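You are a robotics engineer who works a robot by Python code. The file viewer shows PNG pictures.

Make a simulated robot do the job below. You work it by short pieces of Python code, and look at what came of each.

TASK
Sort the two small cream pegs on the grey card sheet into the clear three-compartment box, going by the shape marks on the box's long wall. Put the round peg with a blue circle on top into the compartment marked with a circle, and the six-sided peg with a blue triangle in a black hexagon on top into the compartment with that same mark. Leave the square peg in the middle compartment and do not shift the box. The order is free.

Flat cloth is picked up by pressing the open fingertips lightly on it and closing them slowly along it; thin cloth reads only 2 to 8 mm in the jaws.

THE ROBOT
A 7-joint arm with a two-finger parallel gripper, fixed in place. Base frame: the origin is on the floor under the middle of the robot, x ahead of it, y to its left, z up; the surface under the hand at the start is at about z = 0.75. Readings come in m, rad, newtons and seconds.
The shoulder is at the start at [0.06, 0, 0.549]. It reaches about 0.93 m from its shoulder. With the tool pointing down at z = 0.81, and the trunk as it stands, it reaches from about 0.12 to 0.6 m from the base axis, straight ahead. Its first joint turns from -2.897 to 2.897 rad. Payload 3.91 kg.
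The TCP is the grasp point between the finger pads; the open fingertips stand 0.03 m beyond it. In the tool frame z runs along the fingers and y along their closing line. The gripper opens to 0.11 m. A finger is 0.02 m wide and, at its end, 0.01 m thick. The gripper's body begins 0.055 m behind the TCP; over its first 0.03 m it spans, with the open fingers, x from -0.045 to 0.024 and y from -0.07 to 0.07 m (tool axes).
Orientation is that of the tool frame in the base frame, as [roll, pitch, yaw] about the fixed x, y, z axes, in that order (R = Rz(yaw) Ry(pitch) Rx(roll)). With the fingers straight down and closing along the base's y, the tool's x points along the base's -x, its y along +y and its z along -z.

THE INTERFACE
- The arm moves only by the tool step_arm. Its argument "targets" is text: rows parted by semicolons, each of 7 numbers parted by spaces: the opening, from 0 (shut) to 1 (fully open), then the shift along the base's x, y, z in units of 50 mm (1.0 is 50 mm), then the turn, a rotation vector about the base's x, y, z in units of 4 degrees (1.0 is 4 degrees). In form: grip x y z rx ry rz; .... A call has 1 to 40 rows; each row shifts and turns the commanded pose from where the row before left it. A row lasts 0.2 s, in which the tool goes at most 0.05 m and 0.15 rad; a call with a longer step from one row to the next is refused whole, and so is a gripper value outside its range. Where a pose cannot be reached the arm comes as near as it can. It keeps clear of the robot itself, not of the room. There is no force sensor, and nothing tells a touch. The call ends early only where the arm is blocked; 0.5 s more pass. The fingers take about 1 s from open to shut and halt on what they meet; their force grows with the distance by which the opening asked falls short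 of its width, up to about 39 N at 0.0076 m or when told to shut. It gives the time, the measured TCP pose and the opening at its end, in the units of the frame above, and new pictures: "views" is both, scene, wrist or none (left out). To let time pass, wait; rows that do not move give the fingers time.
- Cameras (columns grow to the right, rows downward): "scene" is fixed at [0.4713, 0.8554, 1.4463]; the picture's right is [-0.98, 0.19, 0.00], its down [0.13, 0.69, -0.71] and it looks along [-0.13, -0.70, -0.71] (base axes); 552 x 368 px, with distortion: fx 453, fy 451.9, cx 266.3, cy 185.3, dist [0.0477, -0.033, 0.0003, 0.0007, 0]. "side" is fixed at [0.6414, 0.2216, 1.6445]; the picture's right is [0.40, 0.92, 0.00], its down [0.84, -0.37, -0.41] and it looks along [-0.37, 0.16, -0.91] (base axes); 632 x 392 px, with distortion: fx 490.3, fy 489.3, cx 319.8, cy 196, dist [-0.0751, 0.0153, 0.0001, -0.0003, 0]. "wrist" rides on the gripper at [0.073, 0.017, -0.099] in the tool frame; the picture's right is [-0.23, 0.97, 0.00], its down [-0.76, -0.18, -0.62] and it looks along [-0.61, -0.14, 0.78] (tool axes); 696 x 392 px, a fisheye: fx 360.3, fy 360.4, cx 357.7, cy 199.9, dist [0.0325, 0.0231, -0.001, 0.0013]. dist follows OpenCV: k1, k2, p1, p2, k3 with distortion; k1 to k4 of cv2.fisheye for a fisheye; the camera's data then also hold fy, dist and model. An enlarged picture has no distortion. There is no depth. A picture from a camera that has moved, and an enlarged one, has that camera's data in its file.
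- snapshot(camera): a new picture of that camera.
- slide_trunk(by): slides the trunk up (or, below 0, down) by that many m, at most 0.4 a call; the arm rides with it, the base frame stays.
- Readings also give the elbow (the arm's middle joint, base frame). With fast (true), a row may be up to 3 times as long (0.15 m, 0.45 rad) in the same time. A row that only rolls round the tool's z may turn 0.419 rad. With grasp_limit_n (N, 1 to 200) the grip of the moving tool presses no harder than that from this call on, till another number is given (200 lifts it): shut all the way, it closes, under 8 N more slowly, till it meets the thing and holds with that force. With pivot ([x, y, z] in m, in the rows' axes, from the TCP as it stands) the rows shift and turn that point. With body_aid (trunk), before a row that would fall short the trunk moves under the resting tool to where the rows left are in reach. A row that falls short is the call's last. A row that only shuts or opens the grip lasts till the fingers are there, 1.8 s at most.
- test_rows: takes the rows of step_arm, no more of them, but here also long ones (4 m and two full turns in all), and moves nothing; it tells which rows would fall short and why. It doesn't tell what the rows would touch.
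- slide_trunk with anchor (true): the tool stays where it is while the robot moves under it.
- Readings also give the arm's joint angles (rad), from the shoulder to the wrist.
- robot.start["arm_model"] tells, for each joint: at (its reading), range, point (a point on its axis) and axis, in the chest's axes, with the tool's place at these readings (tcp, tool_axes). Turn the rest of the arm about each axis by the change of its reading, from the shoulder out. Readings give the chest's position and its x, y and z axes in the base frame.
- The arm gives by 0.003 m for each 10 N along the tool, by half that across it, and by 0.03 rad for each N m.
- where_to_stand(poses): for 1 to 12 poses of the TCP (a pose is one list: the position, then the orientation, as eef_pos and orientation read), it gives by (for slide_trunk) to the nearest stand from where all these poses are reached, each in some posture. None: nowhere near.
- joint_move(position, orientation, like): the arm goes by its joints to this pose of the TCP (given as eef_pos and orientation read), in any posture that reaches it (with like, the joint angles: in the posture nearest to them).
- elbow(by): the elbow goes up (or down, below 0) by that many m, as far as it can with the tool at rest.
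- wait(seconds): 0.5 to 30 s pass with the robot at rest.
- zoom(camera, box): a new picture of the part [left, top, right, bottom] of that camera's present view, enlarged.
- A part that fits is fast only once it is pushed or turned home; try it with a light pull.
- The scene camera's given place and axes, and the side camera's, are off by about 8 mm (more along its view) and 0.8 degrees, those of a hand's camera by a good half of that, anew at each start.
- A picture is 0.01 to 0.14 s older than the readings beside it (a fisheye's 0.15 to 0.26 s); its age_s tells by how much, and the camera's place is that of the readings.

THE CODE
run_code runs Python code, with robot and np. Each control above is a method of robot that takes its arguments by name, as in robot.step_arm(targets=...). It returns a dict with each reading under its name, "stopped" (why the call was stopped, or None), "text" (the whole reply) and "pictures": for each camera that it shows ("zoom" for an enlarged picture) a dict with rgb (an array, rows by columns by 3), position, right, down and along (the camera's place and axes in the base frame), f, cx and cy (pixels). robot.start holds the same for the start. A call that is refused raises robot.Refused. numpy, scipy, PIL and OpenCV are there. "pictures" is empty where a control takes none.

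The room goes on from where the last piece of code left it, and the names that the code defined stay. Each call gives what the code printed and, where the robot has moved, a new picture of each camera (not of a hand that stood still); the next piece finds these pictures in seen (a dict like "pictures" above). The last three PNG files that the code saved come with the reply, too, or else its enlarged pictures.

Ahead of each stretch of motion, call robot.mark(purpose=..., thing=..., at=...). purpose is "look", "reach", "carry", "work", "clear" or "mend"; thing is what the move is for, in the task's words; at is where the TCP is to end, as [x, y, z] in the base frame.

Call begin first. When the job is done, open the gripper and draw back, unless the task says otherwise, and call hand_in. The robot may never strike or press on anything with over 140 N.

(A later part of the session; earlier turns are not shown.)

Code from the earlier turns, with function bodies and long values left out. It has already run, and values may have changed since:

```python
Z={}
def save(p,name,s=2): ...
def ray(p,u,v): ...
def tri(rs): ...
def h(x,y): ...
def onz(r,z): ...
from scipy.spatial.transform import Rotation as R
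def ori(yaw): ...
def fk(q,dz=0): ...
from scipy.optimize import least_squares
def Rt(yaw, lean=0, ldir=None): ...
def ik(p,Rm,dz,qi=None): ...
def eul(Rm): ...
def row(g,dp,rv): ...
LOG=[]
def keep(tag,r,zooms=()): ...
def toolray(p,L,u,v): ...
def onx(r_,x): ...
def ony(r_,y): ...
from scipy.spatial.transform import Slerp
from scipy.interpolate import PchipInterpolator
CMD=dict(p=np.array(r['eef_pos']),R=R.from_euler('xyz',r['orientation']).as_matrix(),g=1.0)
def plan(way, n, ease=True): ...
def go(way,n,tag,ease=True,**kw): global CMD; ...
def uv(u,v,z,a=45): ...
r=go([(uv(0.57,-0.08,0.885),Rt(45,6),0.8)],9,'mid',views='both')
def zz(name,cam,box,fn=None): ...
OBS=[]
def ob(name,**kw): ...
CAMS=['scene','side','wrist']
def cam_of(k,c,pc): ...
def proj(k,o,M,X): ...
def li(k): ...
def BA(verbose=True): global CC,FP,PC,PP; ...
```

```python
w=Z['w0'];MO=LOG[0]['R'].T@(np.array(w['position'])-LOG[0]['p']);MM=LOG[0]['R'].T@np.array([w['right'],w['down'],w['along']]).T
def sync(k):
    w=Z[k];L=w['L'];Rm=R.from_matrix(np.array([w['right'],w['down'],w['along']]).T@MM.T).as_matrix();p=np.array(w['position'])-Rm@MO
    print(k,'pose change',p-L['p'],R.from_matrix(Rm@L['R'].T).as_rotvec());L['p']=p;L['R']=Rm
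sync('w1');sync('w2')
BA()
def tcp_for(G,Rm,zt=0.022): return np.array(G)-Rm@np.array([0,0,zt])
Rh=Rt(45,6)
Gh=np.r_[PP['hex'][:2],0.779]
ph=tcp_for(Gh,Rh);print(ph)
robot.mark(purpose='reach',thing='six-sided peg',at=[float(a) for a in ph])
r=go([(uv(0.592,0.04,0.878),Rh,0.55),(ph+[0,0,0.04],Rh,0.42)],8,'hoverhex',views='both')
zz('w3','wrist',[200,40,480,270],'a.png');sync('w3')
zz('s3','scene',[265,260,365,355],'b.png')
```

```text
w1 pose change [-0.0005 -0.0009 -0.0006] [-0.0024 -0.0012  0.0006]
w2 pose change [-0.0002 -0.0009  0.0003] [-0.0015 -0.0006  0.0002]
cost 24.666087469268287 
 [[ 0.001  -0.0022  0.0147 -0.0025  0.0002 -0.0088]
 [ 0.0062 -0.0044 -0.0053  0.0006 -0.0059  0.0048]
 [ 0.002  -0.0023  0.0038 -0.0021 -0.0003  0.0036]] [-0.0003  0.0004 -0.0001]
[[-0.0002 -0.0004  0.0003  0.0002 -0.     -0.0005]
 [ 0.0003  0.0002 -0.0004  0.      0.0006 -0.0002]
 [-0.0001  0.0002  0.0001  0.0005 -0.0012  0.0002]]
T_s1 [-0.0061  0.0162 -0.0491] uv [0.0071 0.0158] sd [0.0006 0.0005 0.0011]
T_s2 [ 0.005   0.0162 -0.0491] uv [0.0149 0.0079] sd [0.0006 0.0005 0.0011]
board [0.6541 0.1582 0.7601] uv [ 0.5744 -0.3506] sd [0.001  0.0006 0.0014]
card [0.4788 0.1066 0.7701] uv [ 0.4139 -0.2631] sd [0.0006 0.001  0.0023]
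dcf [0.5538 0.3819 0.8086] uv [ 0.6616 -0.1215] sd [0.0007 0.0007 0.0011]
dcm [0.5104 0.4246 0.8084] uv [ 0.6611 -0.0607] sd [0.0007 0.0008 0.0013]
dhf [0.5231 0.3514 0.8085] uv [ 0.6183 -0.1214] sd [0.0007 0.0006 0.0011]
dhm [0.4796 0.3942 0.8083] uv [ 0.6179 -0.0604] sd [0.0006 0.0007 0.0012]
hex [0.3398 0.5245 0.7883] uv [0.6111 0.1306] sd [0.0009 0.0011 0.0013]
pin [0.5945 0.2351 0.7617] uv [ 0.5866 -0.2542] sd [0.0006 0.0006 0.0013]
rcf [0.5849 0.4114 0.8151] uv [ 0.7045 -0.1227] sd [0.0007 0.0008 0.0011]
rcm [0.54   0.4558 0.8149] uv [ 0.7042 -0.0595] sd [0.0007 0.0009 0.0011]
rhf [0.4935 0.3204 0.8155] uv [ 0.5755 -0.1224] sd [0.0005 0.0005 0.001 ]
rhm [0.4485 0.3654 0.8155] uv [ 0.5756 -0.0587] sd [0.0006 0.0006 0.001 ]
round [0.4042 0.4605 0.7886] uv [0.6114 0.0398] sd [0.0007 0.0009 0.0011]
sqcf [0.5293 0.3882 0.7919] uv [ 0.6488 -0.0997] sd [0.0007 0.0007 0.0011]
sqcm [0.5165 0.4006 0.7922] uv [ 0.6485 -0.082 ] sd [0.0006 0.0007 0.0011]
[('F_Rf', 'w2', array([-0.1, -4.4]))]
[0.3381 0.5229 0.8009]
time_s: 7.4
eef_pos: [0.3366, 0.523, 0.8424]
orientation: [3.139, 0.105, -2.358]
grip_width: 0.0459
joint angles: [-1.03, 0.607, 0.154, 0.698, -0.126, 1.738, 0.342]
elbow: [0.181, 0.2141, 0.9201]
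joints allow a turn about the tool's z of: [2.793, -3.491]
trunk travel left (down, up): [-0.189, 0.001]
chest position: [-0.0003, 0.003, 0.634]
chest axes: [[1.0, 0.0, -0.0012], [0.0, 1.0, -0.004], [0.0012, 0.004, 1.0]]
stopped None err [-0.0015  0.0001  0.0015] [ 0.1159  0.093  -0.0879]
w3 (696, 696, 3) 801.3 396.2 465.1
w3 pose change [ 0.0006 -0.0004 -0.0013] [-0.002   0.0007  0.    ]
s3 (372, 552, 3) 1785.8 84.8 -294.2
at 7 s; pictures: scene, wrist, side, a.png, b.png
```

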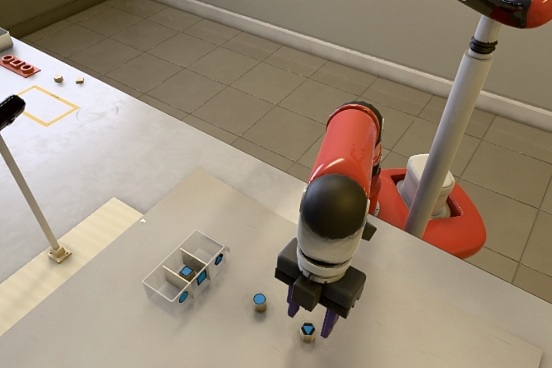

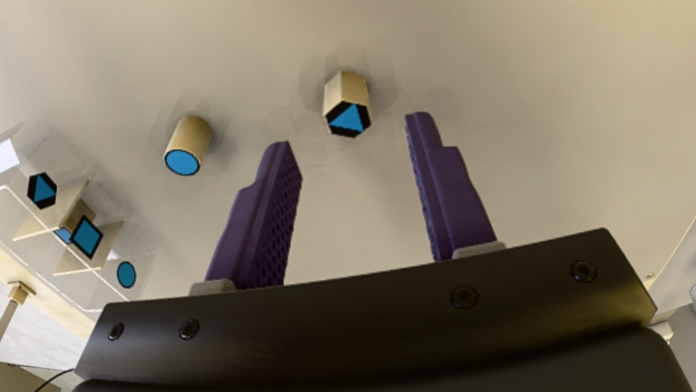

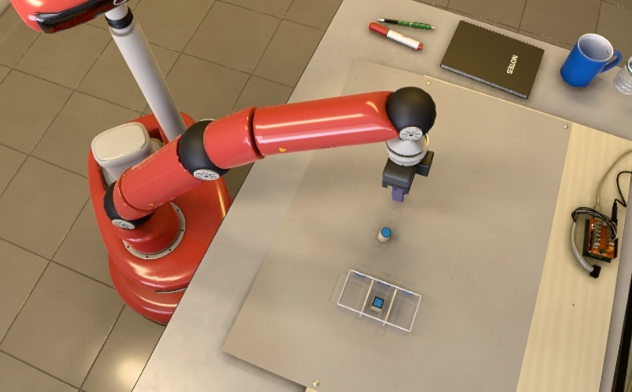

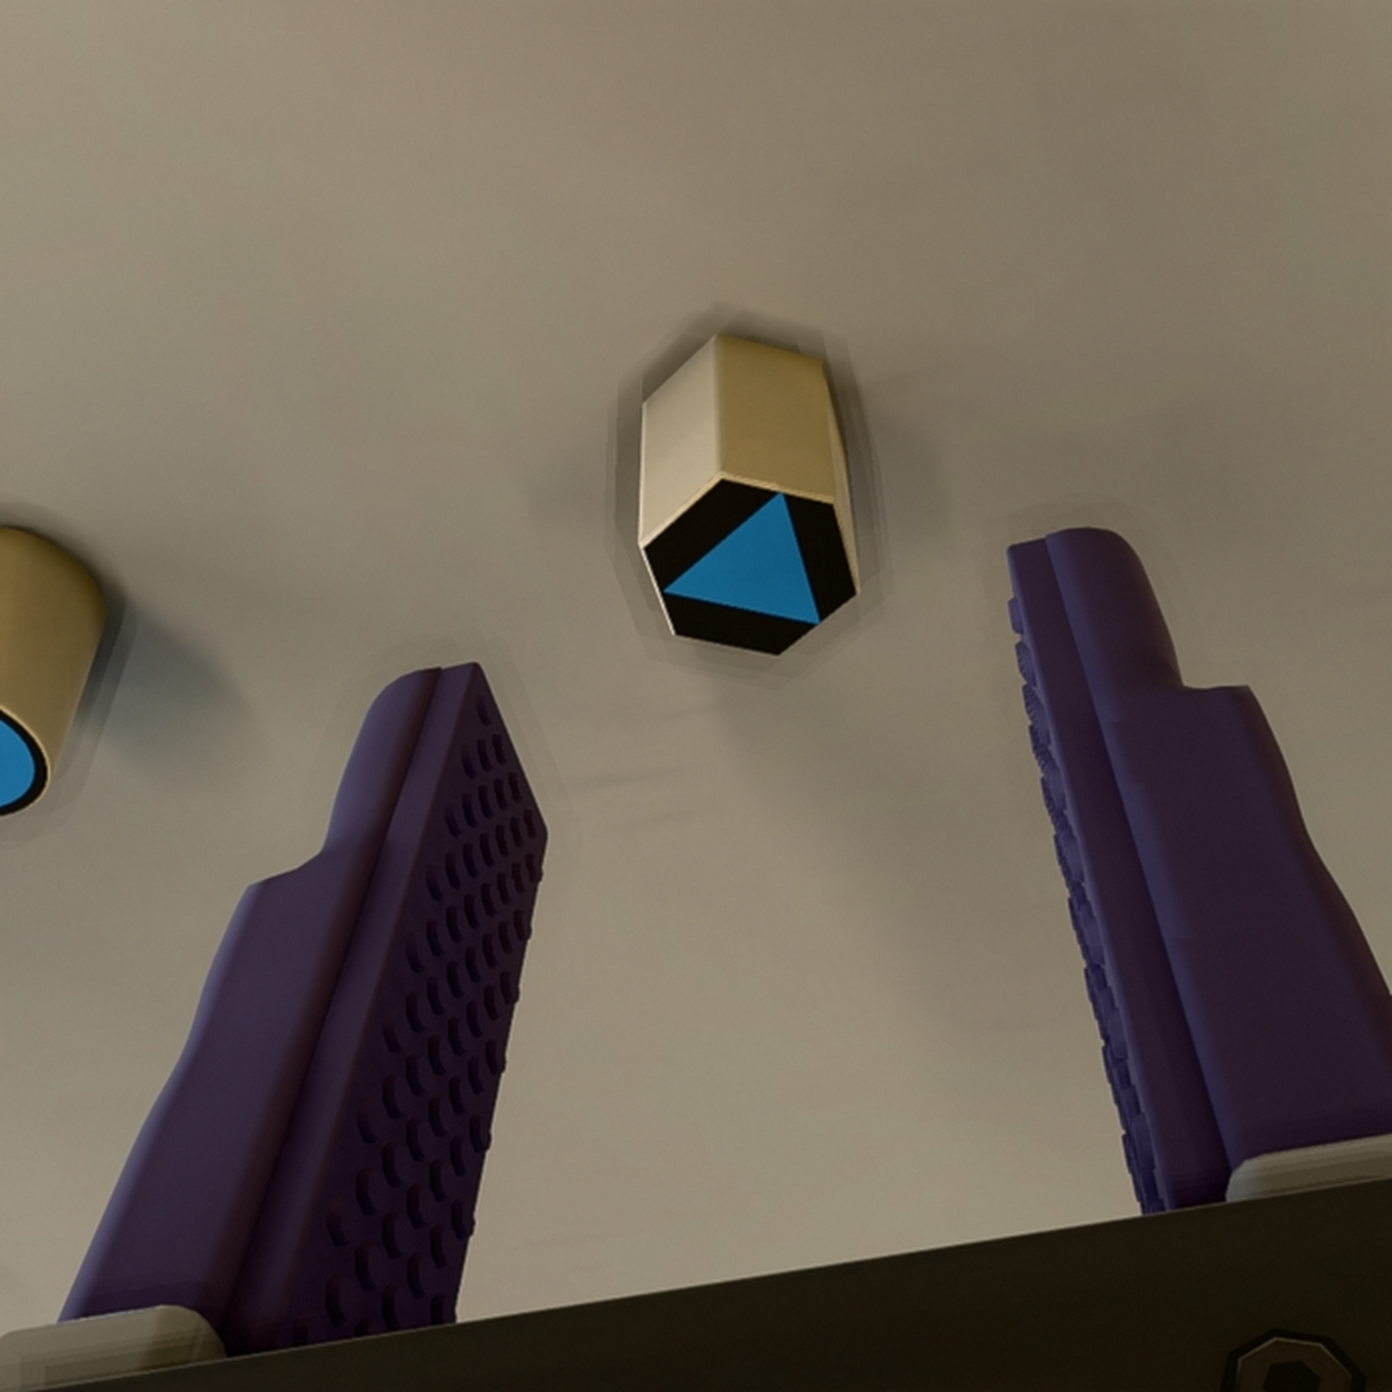

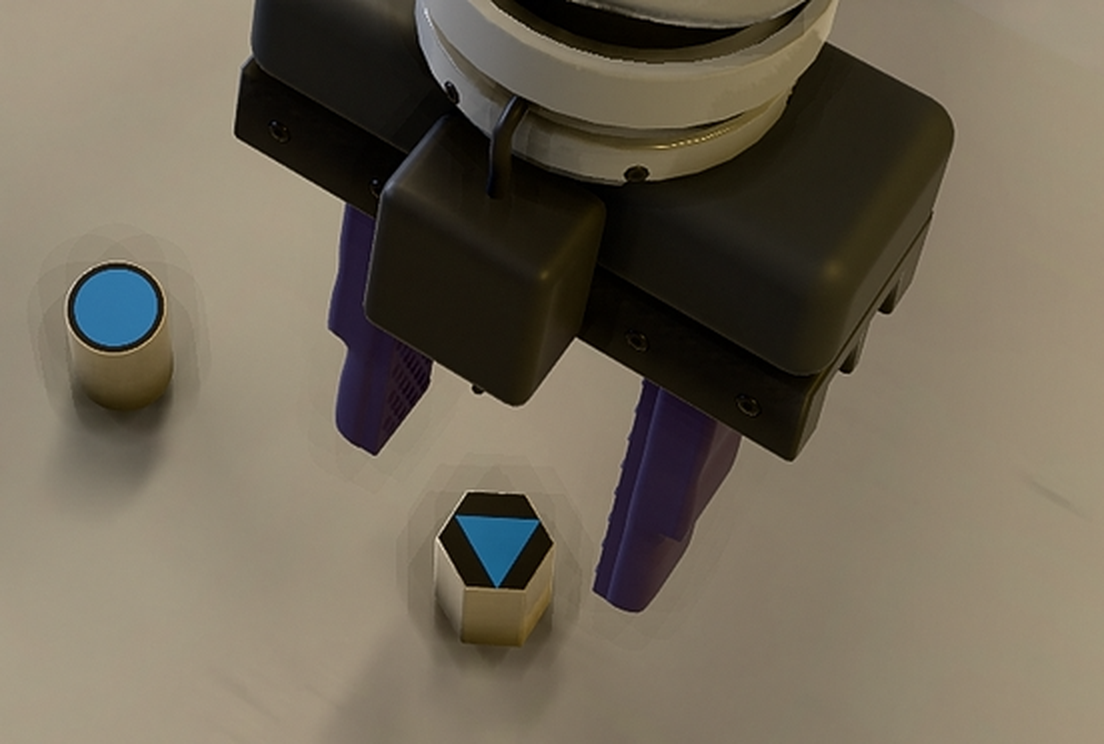

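```python
zz('w3r','wrist',[140,100,240,190],'a.png')
zz('w3b','wrist',[5,150,165,320],'b.png')
zz('d3','side',[365,150,450,245],'c.png')
```

```text
w3r (696, 696, 3) 1944.9 1351.9 685.9
w3b (696, 696, 3) 837.5 1186.8 226.8
d3 (389, 632, 3) 1993.4 -42.3 188.5
at 7 s; pictures: a.png, b.png, c.png
```

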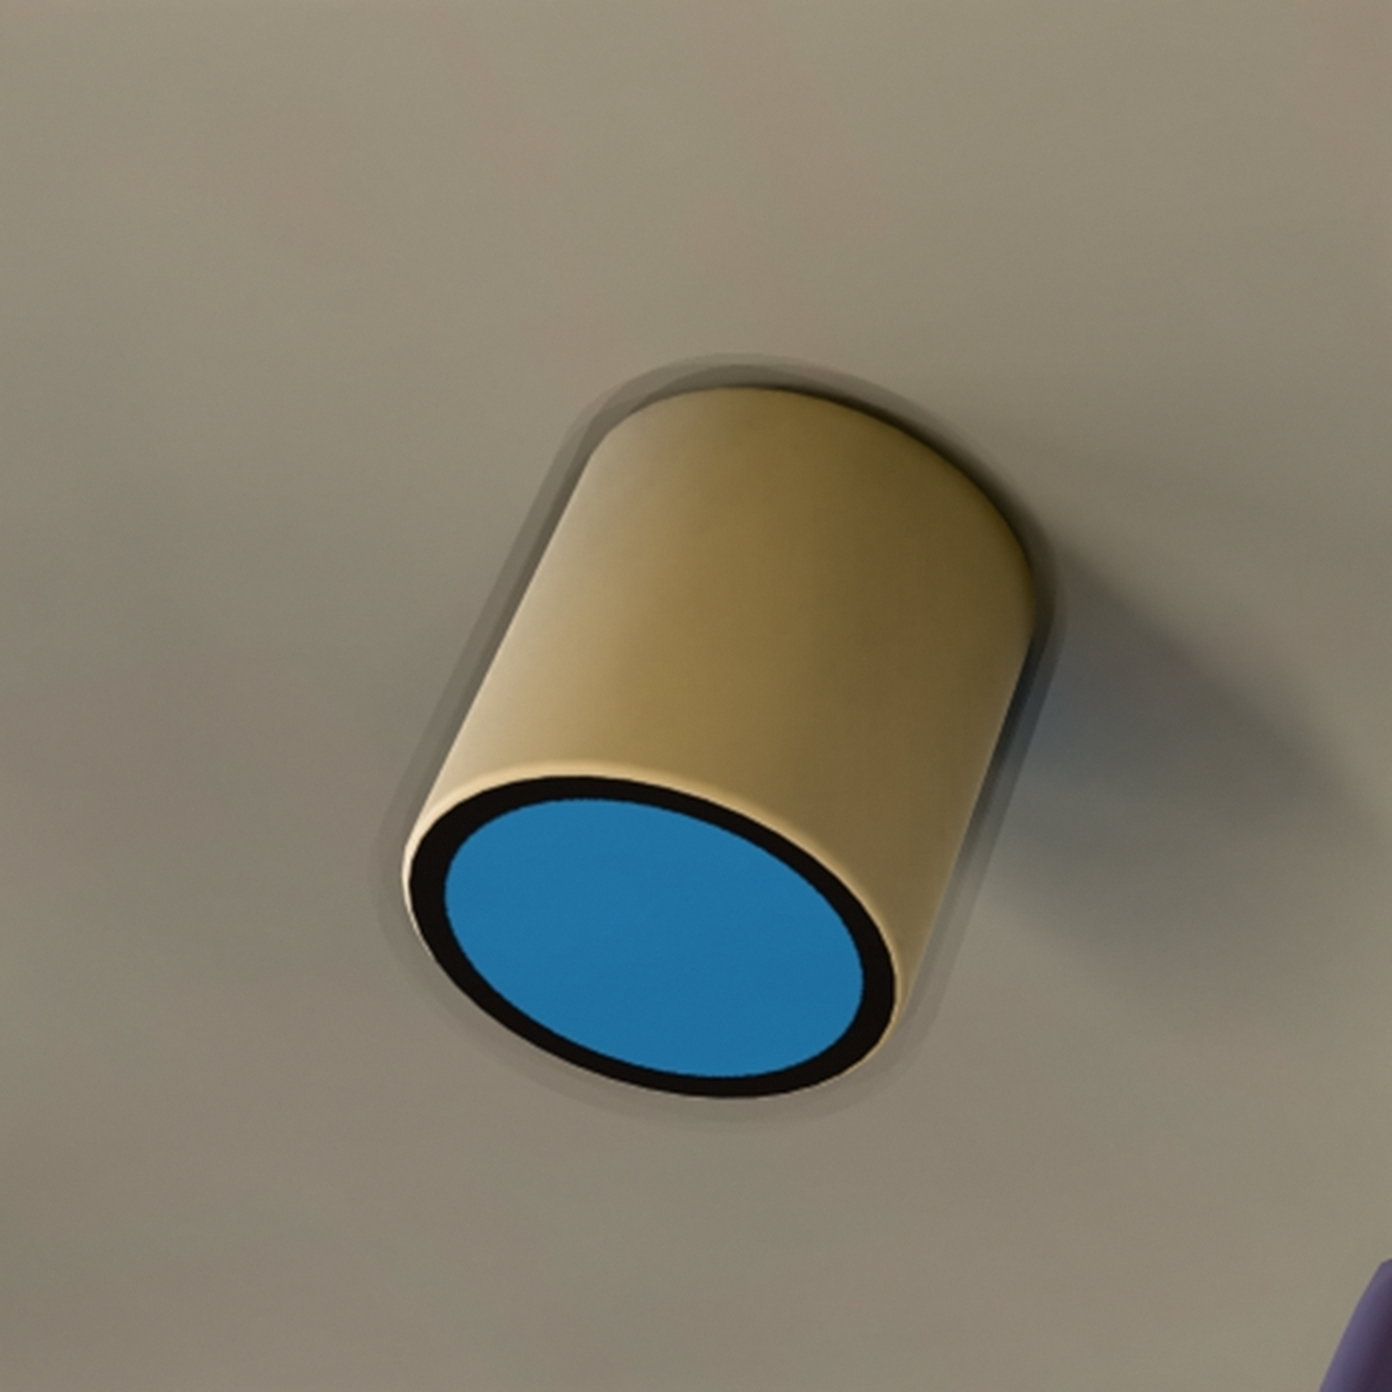

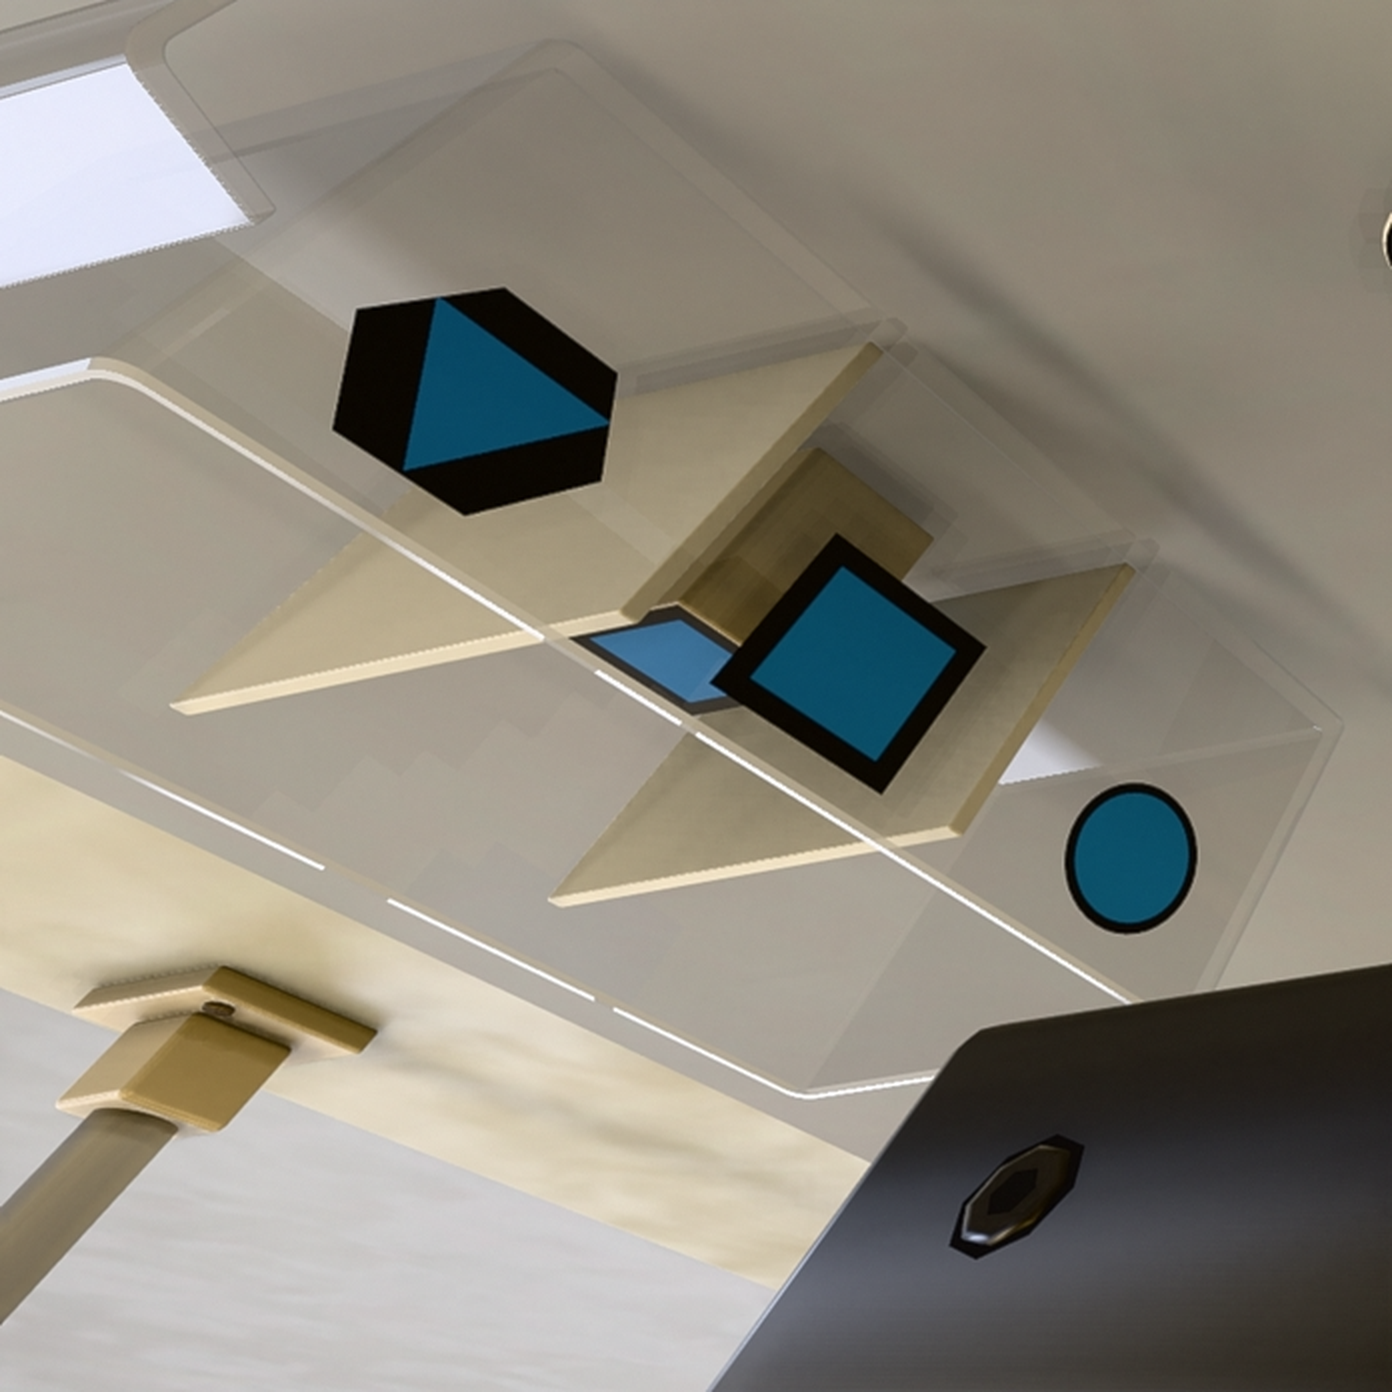

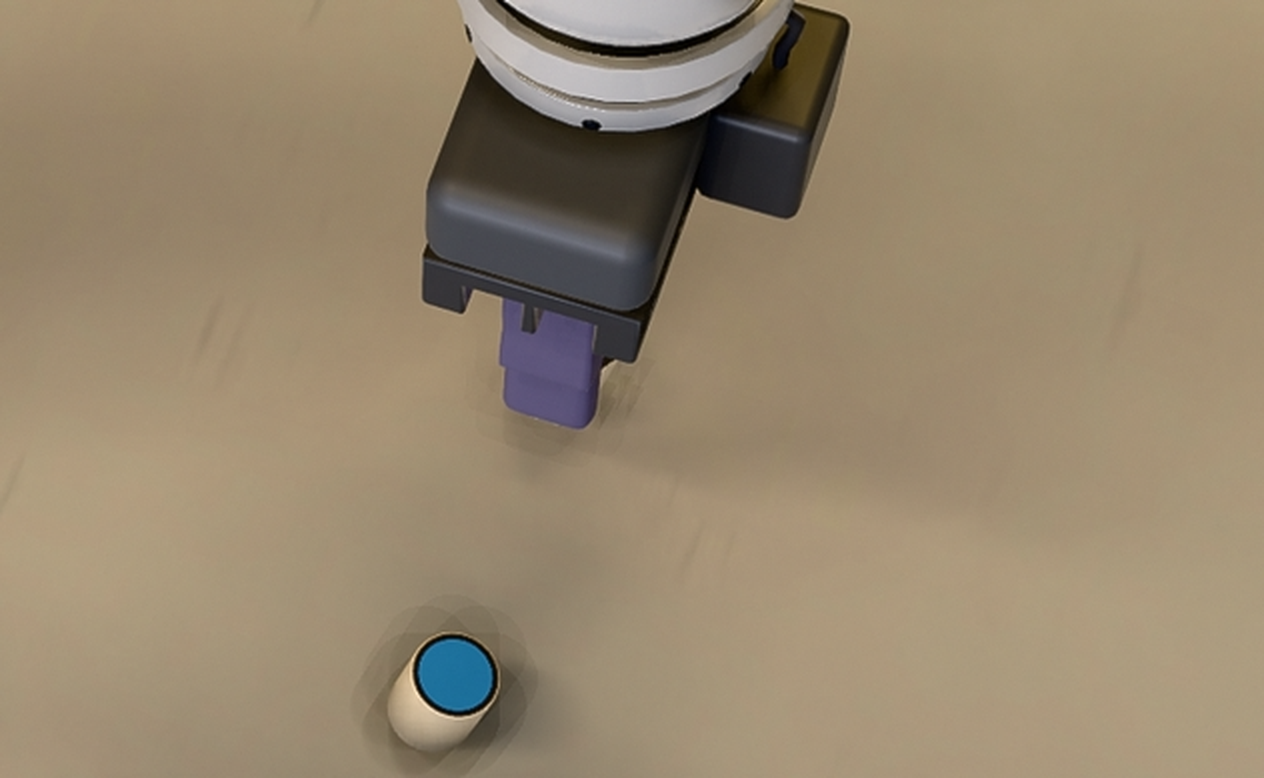

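```python
ob('hex',w3=(755,570),s3=(498,541))
ob('round',w3r=(653,940),s3=(116,306),d3=(456,675))
ob('F_Rn',w3=(1008,547));ob('F_Ln',w3=(477,662));ob('F_Lf',w3=(548,835),s3=(377,455));ob('F_Rf',s3=(593,591))
ob('rhm',w3b=(100,367));ob('rcf',w3b=(802,1096))
ob('dhf',w3b=(180,710));ob('dcf',w3b=(556,904));ob('dhm',w3b=(628,614));ob('dcm',w3b=(955,832))
ob('hexbot',w3=(718,335),w2p=(930,528))
ob('hextopv',w3=(722,473),w2p=(1092,617))
ob('hexbot2',w3=(643,404),w2p=(825,591))
ob('dhm_bot',w3b=(872,346),sb=(701,447))
ob('dcm_bot',w3b=(1130,566),sb=(578,583))
ob('boxbot_cm',w3b=(1341,721),sb=(452,734))
ob('boxbot_hm',w3b=(560,38),w2=(862,126))
ob('sqbot',w3b=(818,447),sb=(590,420))
OBS[:]=[o for o in OBS if o[0]!='sqbot']
BA()
def cray(k,x,y):
    i=li(k);o,M=cam_of(k,CC,PC[i] if i is not None and i<len(PC) else None);u,v=h(x,y);p=Z[k]
    d=M@np.array([(u-p['cx'])/p['f'],(v-p['cy'])/p['f'],1]);return o,d/np.linalg.norm(d)
V=np.array([onz(cray('w3',*q),PP['hex'][2]) for q in [(722,473),(835,499),(859,594),(779,656),(674,636),(641,546)]]);c=V.mean(0)
print(c,[(round(float(np.degrees(np.arctan2(*(v-c)[1::-1]))),1),round(float(np.linalg.norm(v-c)),4)) for v in V])
t=onz(cray('w3b',680,603),PP['sqcm'][2]);o,d=cray('w3b',818,447);s=((t-o)[:2]@d[:2])/(d[:2]@d[:2]);print('sq bottom',o+s*d,t)
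# rim inner edges
def U(x): return np.array([(x[0]+x[1]),(x[1]-x[0])])/2**.5
for nm,q in dict(inR=(917,450),outR=(934,450),inL=(403,600),outL=(387,600),inN=(620,411),outN=(617,393),inR2=(1005,960),inL2=(600,1025),inF=(850,1092)).items(): print(nm,U(onz(cray('w2',*q),PP['rhm'][2])))
```

```text
cost 35.27462695971316 
 [[ 0.0006 -0.0021  0.0138 -0.0018  0.0006 -0.0102]
 [ 0.0068 -0.0041 -0.0071  0.0014 -0.0067  0.0043]
 [ 0.002  -0.0024  0.0031 -0.0039 -0.0004  0.0037]] [-0.0003  0.0007 -0.0001]
[[-0.0001 -0.0004  0.0002  0.0002 -0.0001 -0.0005]
 [ 0.0004  0.0001 -0.0004 -0.      0.0007 -0.0003]
 [-0.0001  0.0002  0.0002  0.0016 -0.0009 -0.0002]
 [-0.0001  0.0001 -0.0001 -0.0009 -0.0004 -0.0001]]
T_s1 [-0.0063  0.0162 -0.0494] uv [0.007  0.0159] sd [0.0005 0.0005 0.001 ]
T_s2 [ 0.0047  0.0162 -0.0495] uv [0.0148 0.0081] sd [0.0005 0.0005 0.001 ]
board [0.6543 0.1582 0.7604] uv [ 0.5745 -0.3508] sd [0.0009 0.0006 0.0013]
boxbot_cm [0.5401 0.4561 0.7616] uv [ 0.7044 -0.0594] sd [0.0007 0.0006 0.0011]
boxbot_hm [0.4479 0.3648 0.7627] uv [ 0.5747 -0.0587] sd [0.0005 0.0004 0.0009]
card [0.4785 0.1067 0.7707] uv [ 0.4138 -0.2629] sd [0.0005 0.001  0.0022]
dcf [0.554  0.3821 0.8088] uv [ 0.6619 -0.1216] sd [0.0006 0.0004 0.001 ]
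dcm [0.5104 0.4252 0.8088] uv [ 0.6615 -0.0603] sd [0.0005 0.0004 0.0009]
dcm_bot [0.5103 0.4251 0.7646] uv [ 0.6614 -0.0603] sd [0.0006 0.0005 0.001 ]
dhf [0.5232 0.3515 0.8088] uv [ 0.6185 -0.1214] sd [0.0005 0.0004 0.0009]
dhm [0.4796 0.3946 0.8085] uv [ 0.6182 -0.0601] sd [0.0005 0.0004 0.0009]
dhm_bot [0.4797 0.3943 0.7649] uv [ 0.618  -0.0604] sd [0.0006 0.0005 0.001 ]
hex [0.3396 0.5247 0.7892] uv [0.6111 0.1309] sd [0.0005 0.0005 0.001 ]
hexbot [0.3306 0.515  0.7633] uv [0.5979 0.1304] sd [0.0005 0.0005 0.001 ]
hexbot2 [0.3415 0.5118 0.7633] uv [0.6034 0.1204] sd [0.0005 0.0005 0.001 ]
hextopv [0.3319 0.5164 0.7895] uv [0.5998 0.1304] sd [0.0005 0.0005 0.001 ]
pin [0.5947 0.2351 0.7619] uv [ 0.5868 -0.2543] sd [0.0006 0.0005 0.0013]
rcf [0.585  0.4115 0.8157] uv [ 0.7047 -0.1227] sd [0.0005 0.0005 0.001 ]
rcm [0.5401 0.4561 0.8155] uv [ 0.7044 -0.0594] sd [0.0005 0.0005 0.001 ]
rhf [0.4935 0.3203 0.8157] uv [ 0.5755 -0.1225] sd [0.0004 0.0004 0.0009]
rhm [0.4482 0.3651 0.8163] uv [ 0.5751 -0.0587] sd [0.0004 0.0004 0.0009]
round [0.404  0.4607 0.7892] uv [0.6115 0.0401] sd [0.0004 0.0004 0.0009]
sqcf [0.5293 0.3884 0.7923] uv [ 0.6489 -0.0996] sd [0.0005 0.0005 0.001 ]
sqcm [0.5166 0.4008 0.7927] uv [ 0.6486 -0.0819] sd [0.0005 0.0005 0.001 ]
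[('F_Rf', 'w2', array([ 0.4, -4.6]))]
[0.3397 0.5243 0.7892] [(-134.4, 0.011), (164.9, 0.0113), (106.0, 0.0113), (46.0, 0.0108), (-14.9, 0.0113), (-73.1, 0.0113)]
sq bottom [0.5022 0.3888 0.766 ] [0.5023 0.3891 0.7927]
inR [ 0.5885 -0.0598]
outR [ 0.589 -0.058]
inL [ 0.5936 -0.1214]
outL [ 0.5931 -0.1232]
inN [ 0.5758 -0.09  ]
outN [ 0.5737 -0.0897]
inR2 [ 0.6772 -0.0603]
inL2 [ 0.6761 -0.1217]
inF [ 0.7031 -0.0881]
at 7 s; pictures: none, as the robot has not moved
```

```python
Gh=np.r_[PP['hex'][:2],0.780];ph=tcp_for(Gh,Rh)
print(LOG[-1]['p']-CMD['p'])
t,e,_=plan([(ph,Rh,0.42)],4)
t+='; '+row(0.42,[0,0,0],[0,0,0])+'; '+row(0,[0,0,0],[0,0,0])
print(robot.test_rows(targets=t)['text'])
robot.mark(purpose='reach',thing='six-sided peg',at=[float(a) for a in ph])
r=robot.step_arm(targets=t,grasp_limit_n=18,views='both');CMD=e;CMD['g']=0;keep('grasphex',r);print(r['text'],ph)
zz('w4','wrist',[240,70,460,260],'a.png');sync('w4')
zz('s4','scene',[265,265,365,360],'b.png')
```

```text
[-0.0009 -0.0003  0.0003]
every row is in reach
time_s: 10.7
eef_pos: [0.3373, 0.5223, 0.8028]
orientation: [3.139, 0.107, -2.358]
grip_width: 0.0189
joint angles: [-1.014, 0.552, 0.157, 0.911, -0.117, 1.58, 0.353]
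elbow: [0.1764, 0.1956, 0.9337]
joints allow a turn about the tool's z of: [2.793, -3.491]
trunk travel left (down, up): [-0.189, 0.001]
chest position: [-0.0004, 0.003, 0.634]
chest axes: [[1.0, 0.0, -0.0012], [0.0, 1.0, -0.004], [0.0012, 0.004, 1.0]] [0.338  0.523  0.8019]
w4 (696, 696, 3) 1063.4 373.7 461.6
w4 pose change [ 0.0002 -0.0001 -0.0017] [-0.0036  0.0027  0.0008]
s4 (372, 552, 3) 1787.3 84.5 -314.1
at 11 s; pictures: scene, wrist, side, a.png, b.png
```

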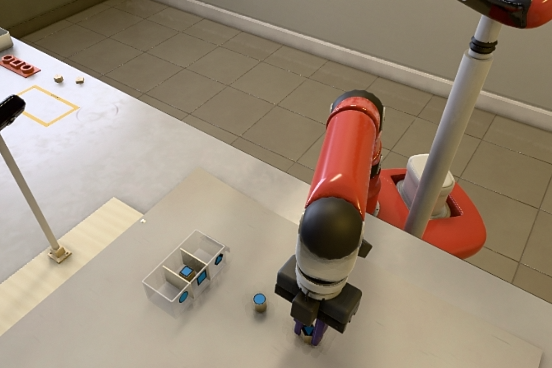

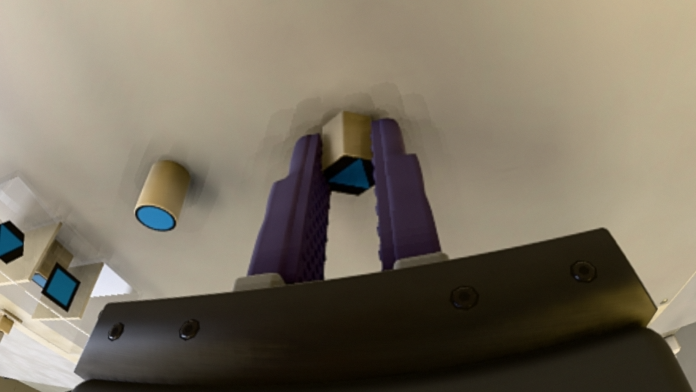

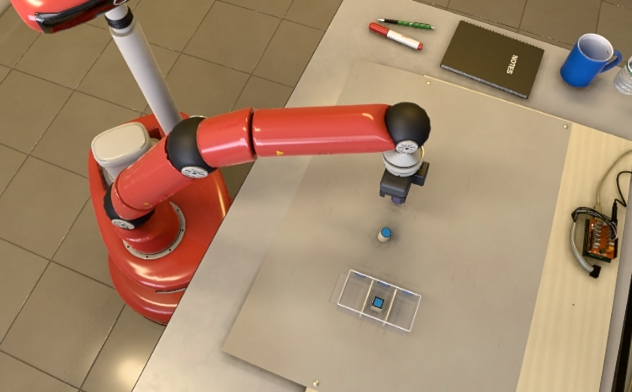

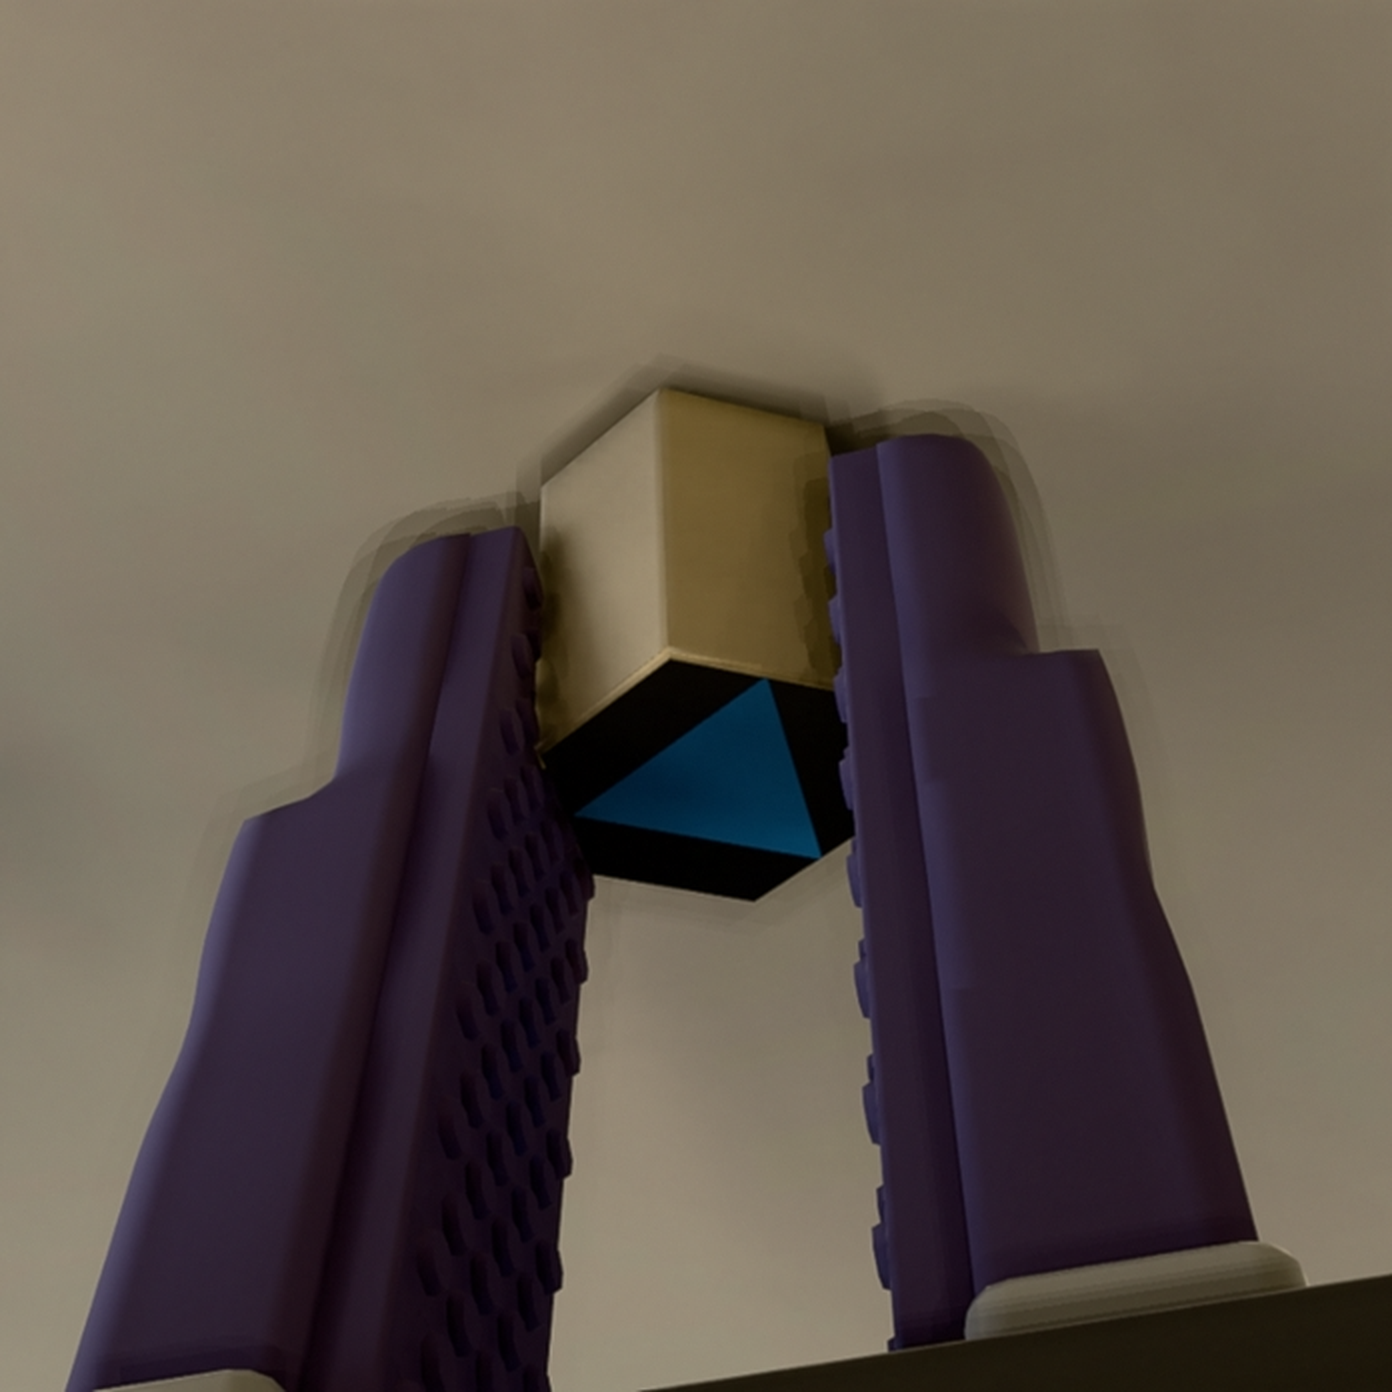

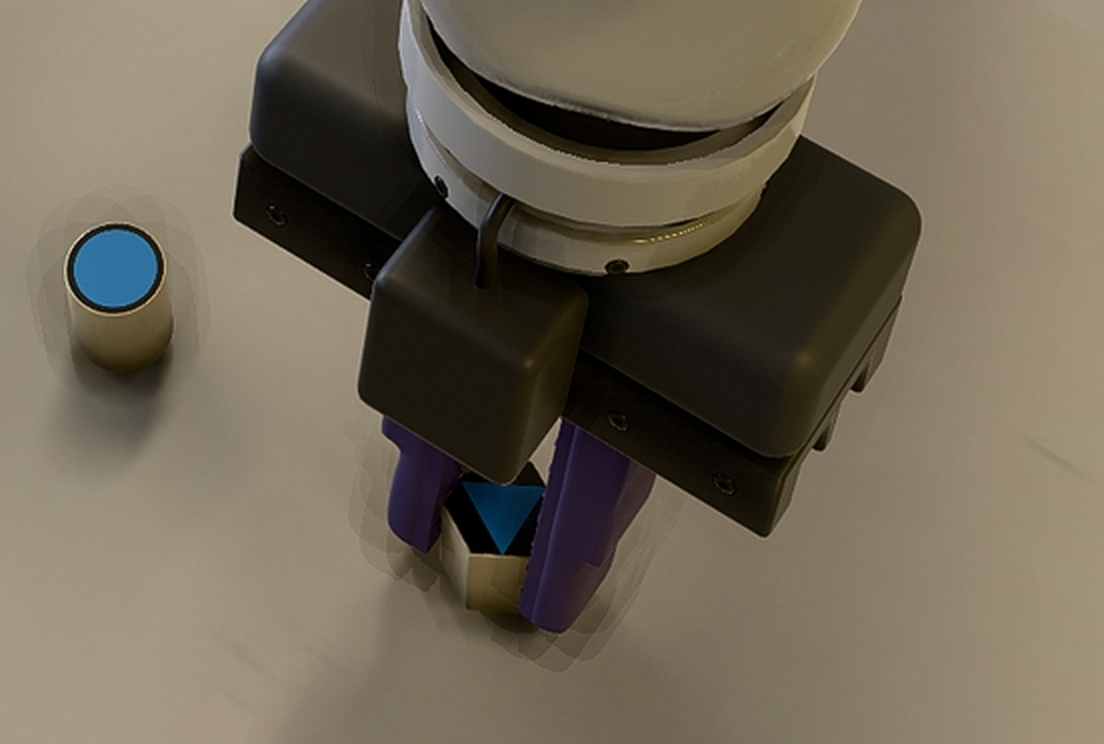

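```python
Gp=uv(0.598,-0.0907,0.780+0.0033);pp_=tcp_for(Gp,Rh);print(pp_)
robot.mark(purpose='carry',thing='six-sided peg',at=[float(a) for a in pp_])
Ua=U(ph);Ub=U(pp_)
r=go([(uv(Ua[0]-0.001,Ua[1]-0.008,0.835),Rh,0,0.045),(uv(Ua[0]-0.005,0.06,0.868),Rh,0,0.07),(uv(Ub[0]+0.002,-0.035,0.874),Rh,0,0.09),(np.r_[pp_[:2],0.866],Rh,0,0.065)],11,'hoverhexbox',views='both')
zz('w5','wrist',[215,20,495,280],'a.png');sync('w5')
zz('s5','scene',[150,190,260,300],'b.png')
zz('d5','side',[305,250,425,345],'c.png')
```

```text
[0.4854 0.3571 0.8052]
time_s: 13.3
eef_pos: [0.4849, 0.3544, 0.8664]
orientation: [3.139, 0.105, -2.361]
grip_width: 0.0189
joint angles: [-0.625, 0.469, 0.126, 0.855, -0.049, 1.71, -0.059]
elbow: [0.2222, 0.1227, 0.9527]
joints allow a turn about the tool's z of: [3.142, -3.142]
trunk travel left (down, up): [-0.189, 0.001]
chest position: [0.0004, 0.0009, 0.6339]
chest axes: [[1.0, 0.0, -0.002], [0.0, 1.0, -0.0029], [0.002, 0.0029, 1.0]]
stopped None err [-0.0005 -0.0027  0.0004] [ 0.116   0.0928 -0.2598]
w5 (696, 696, 3) 789.2 355.3 478.3
w5 pose change [ 0.0006  0.0015 -0.0012] [-0.0004 -0.001   0.0018]
s5 (372, 552, 3) 1534.1 483.0 -15.9
d5 (389, 632, 3) 1974.1 131.8 -218.0
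at 13 s; pictures: scene, wrist, side, a.png, b.png, c.png
```

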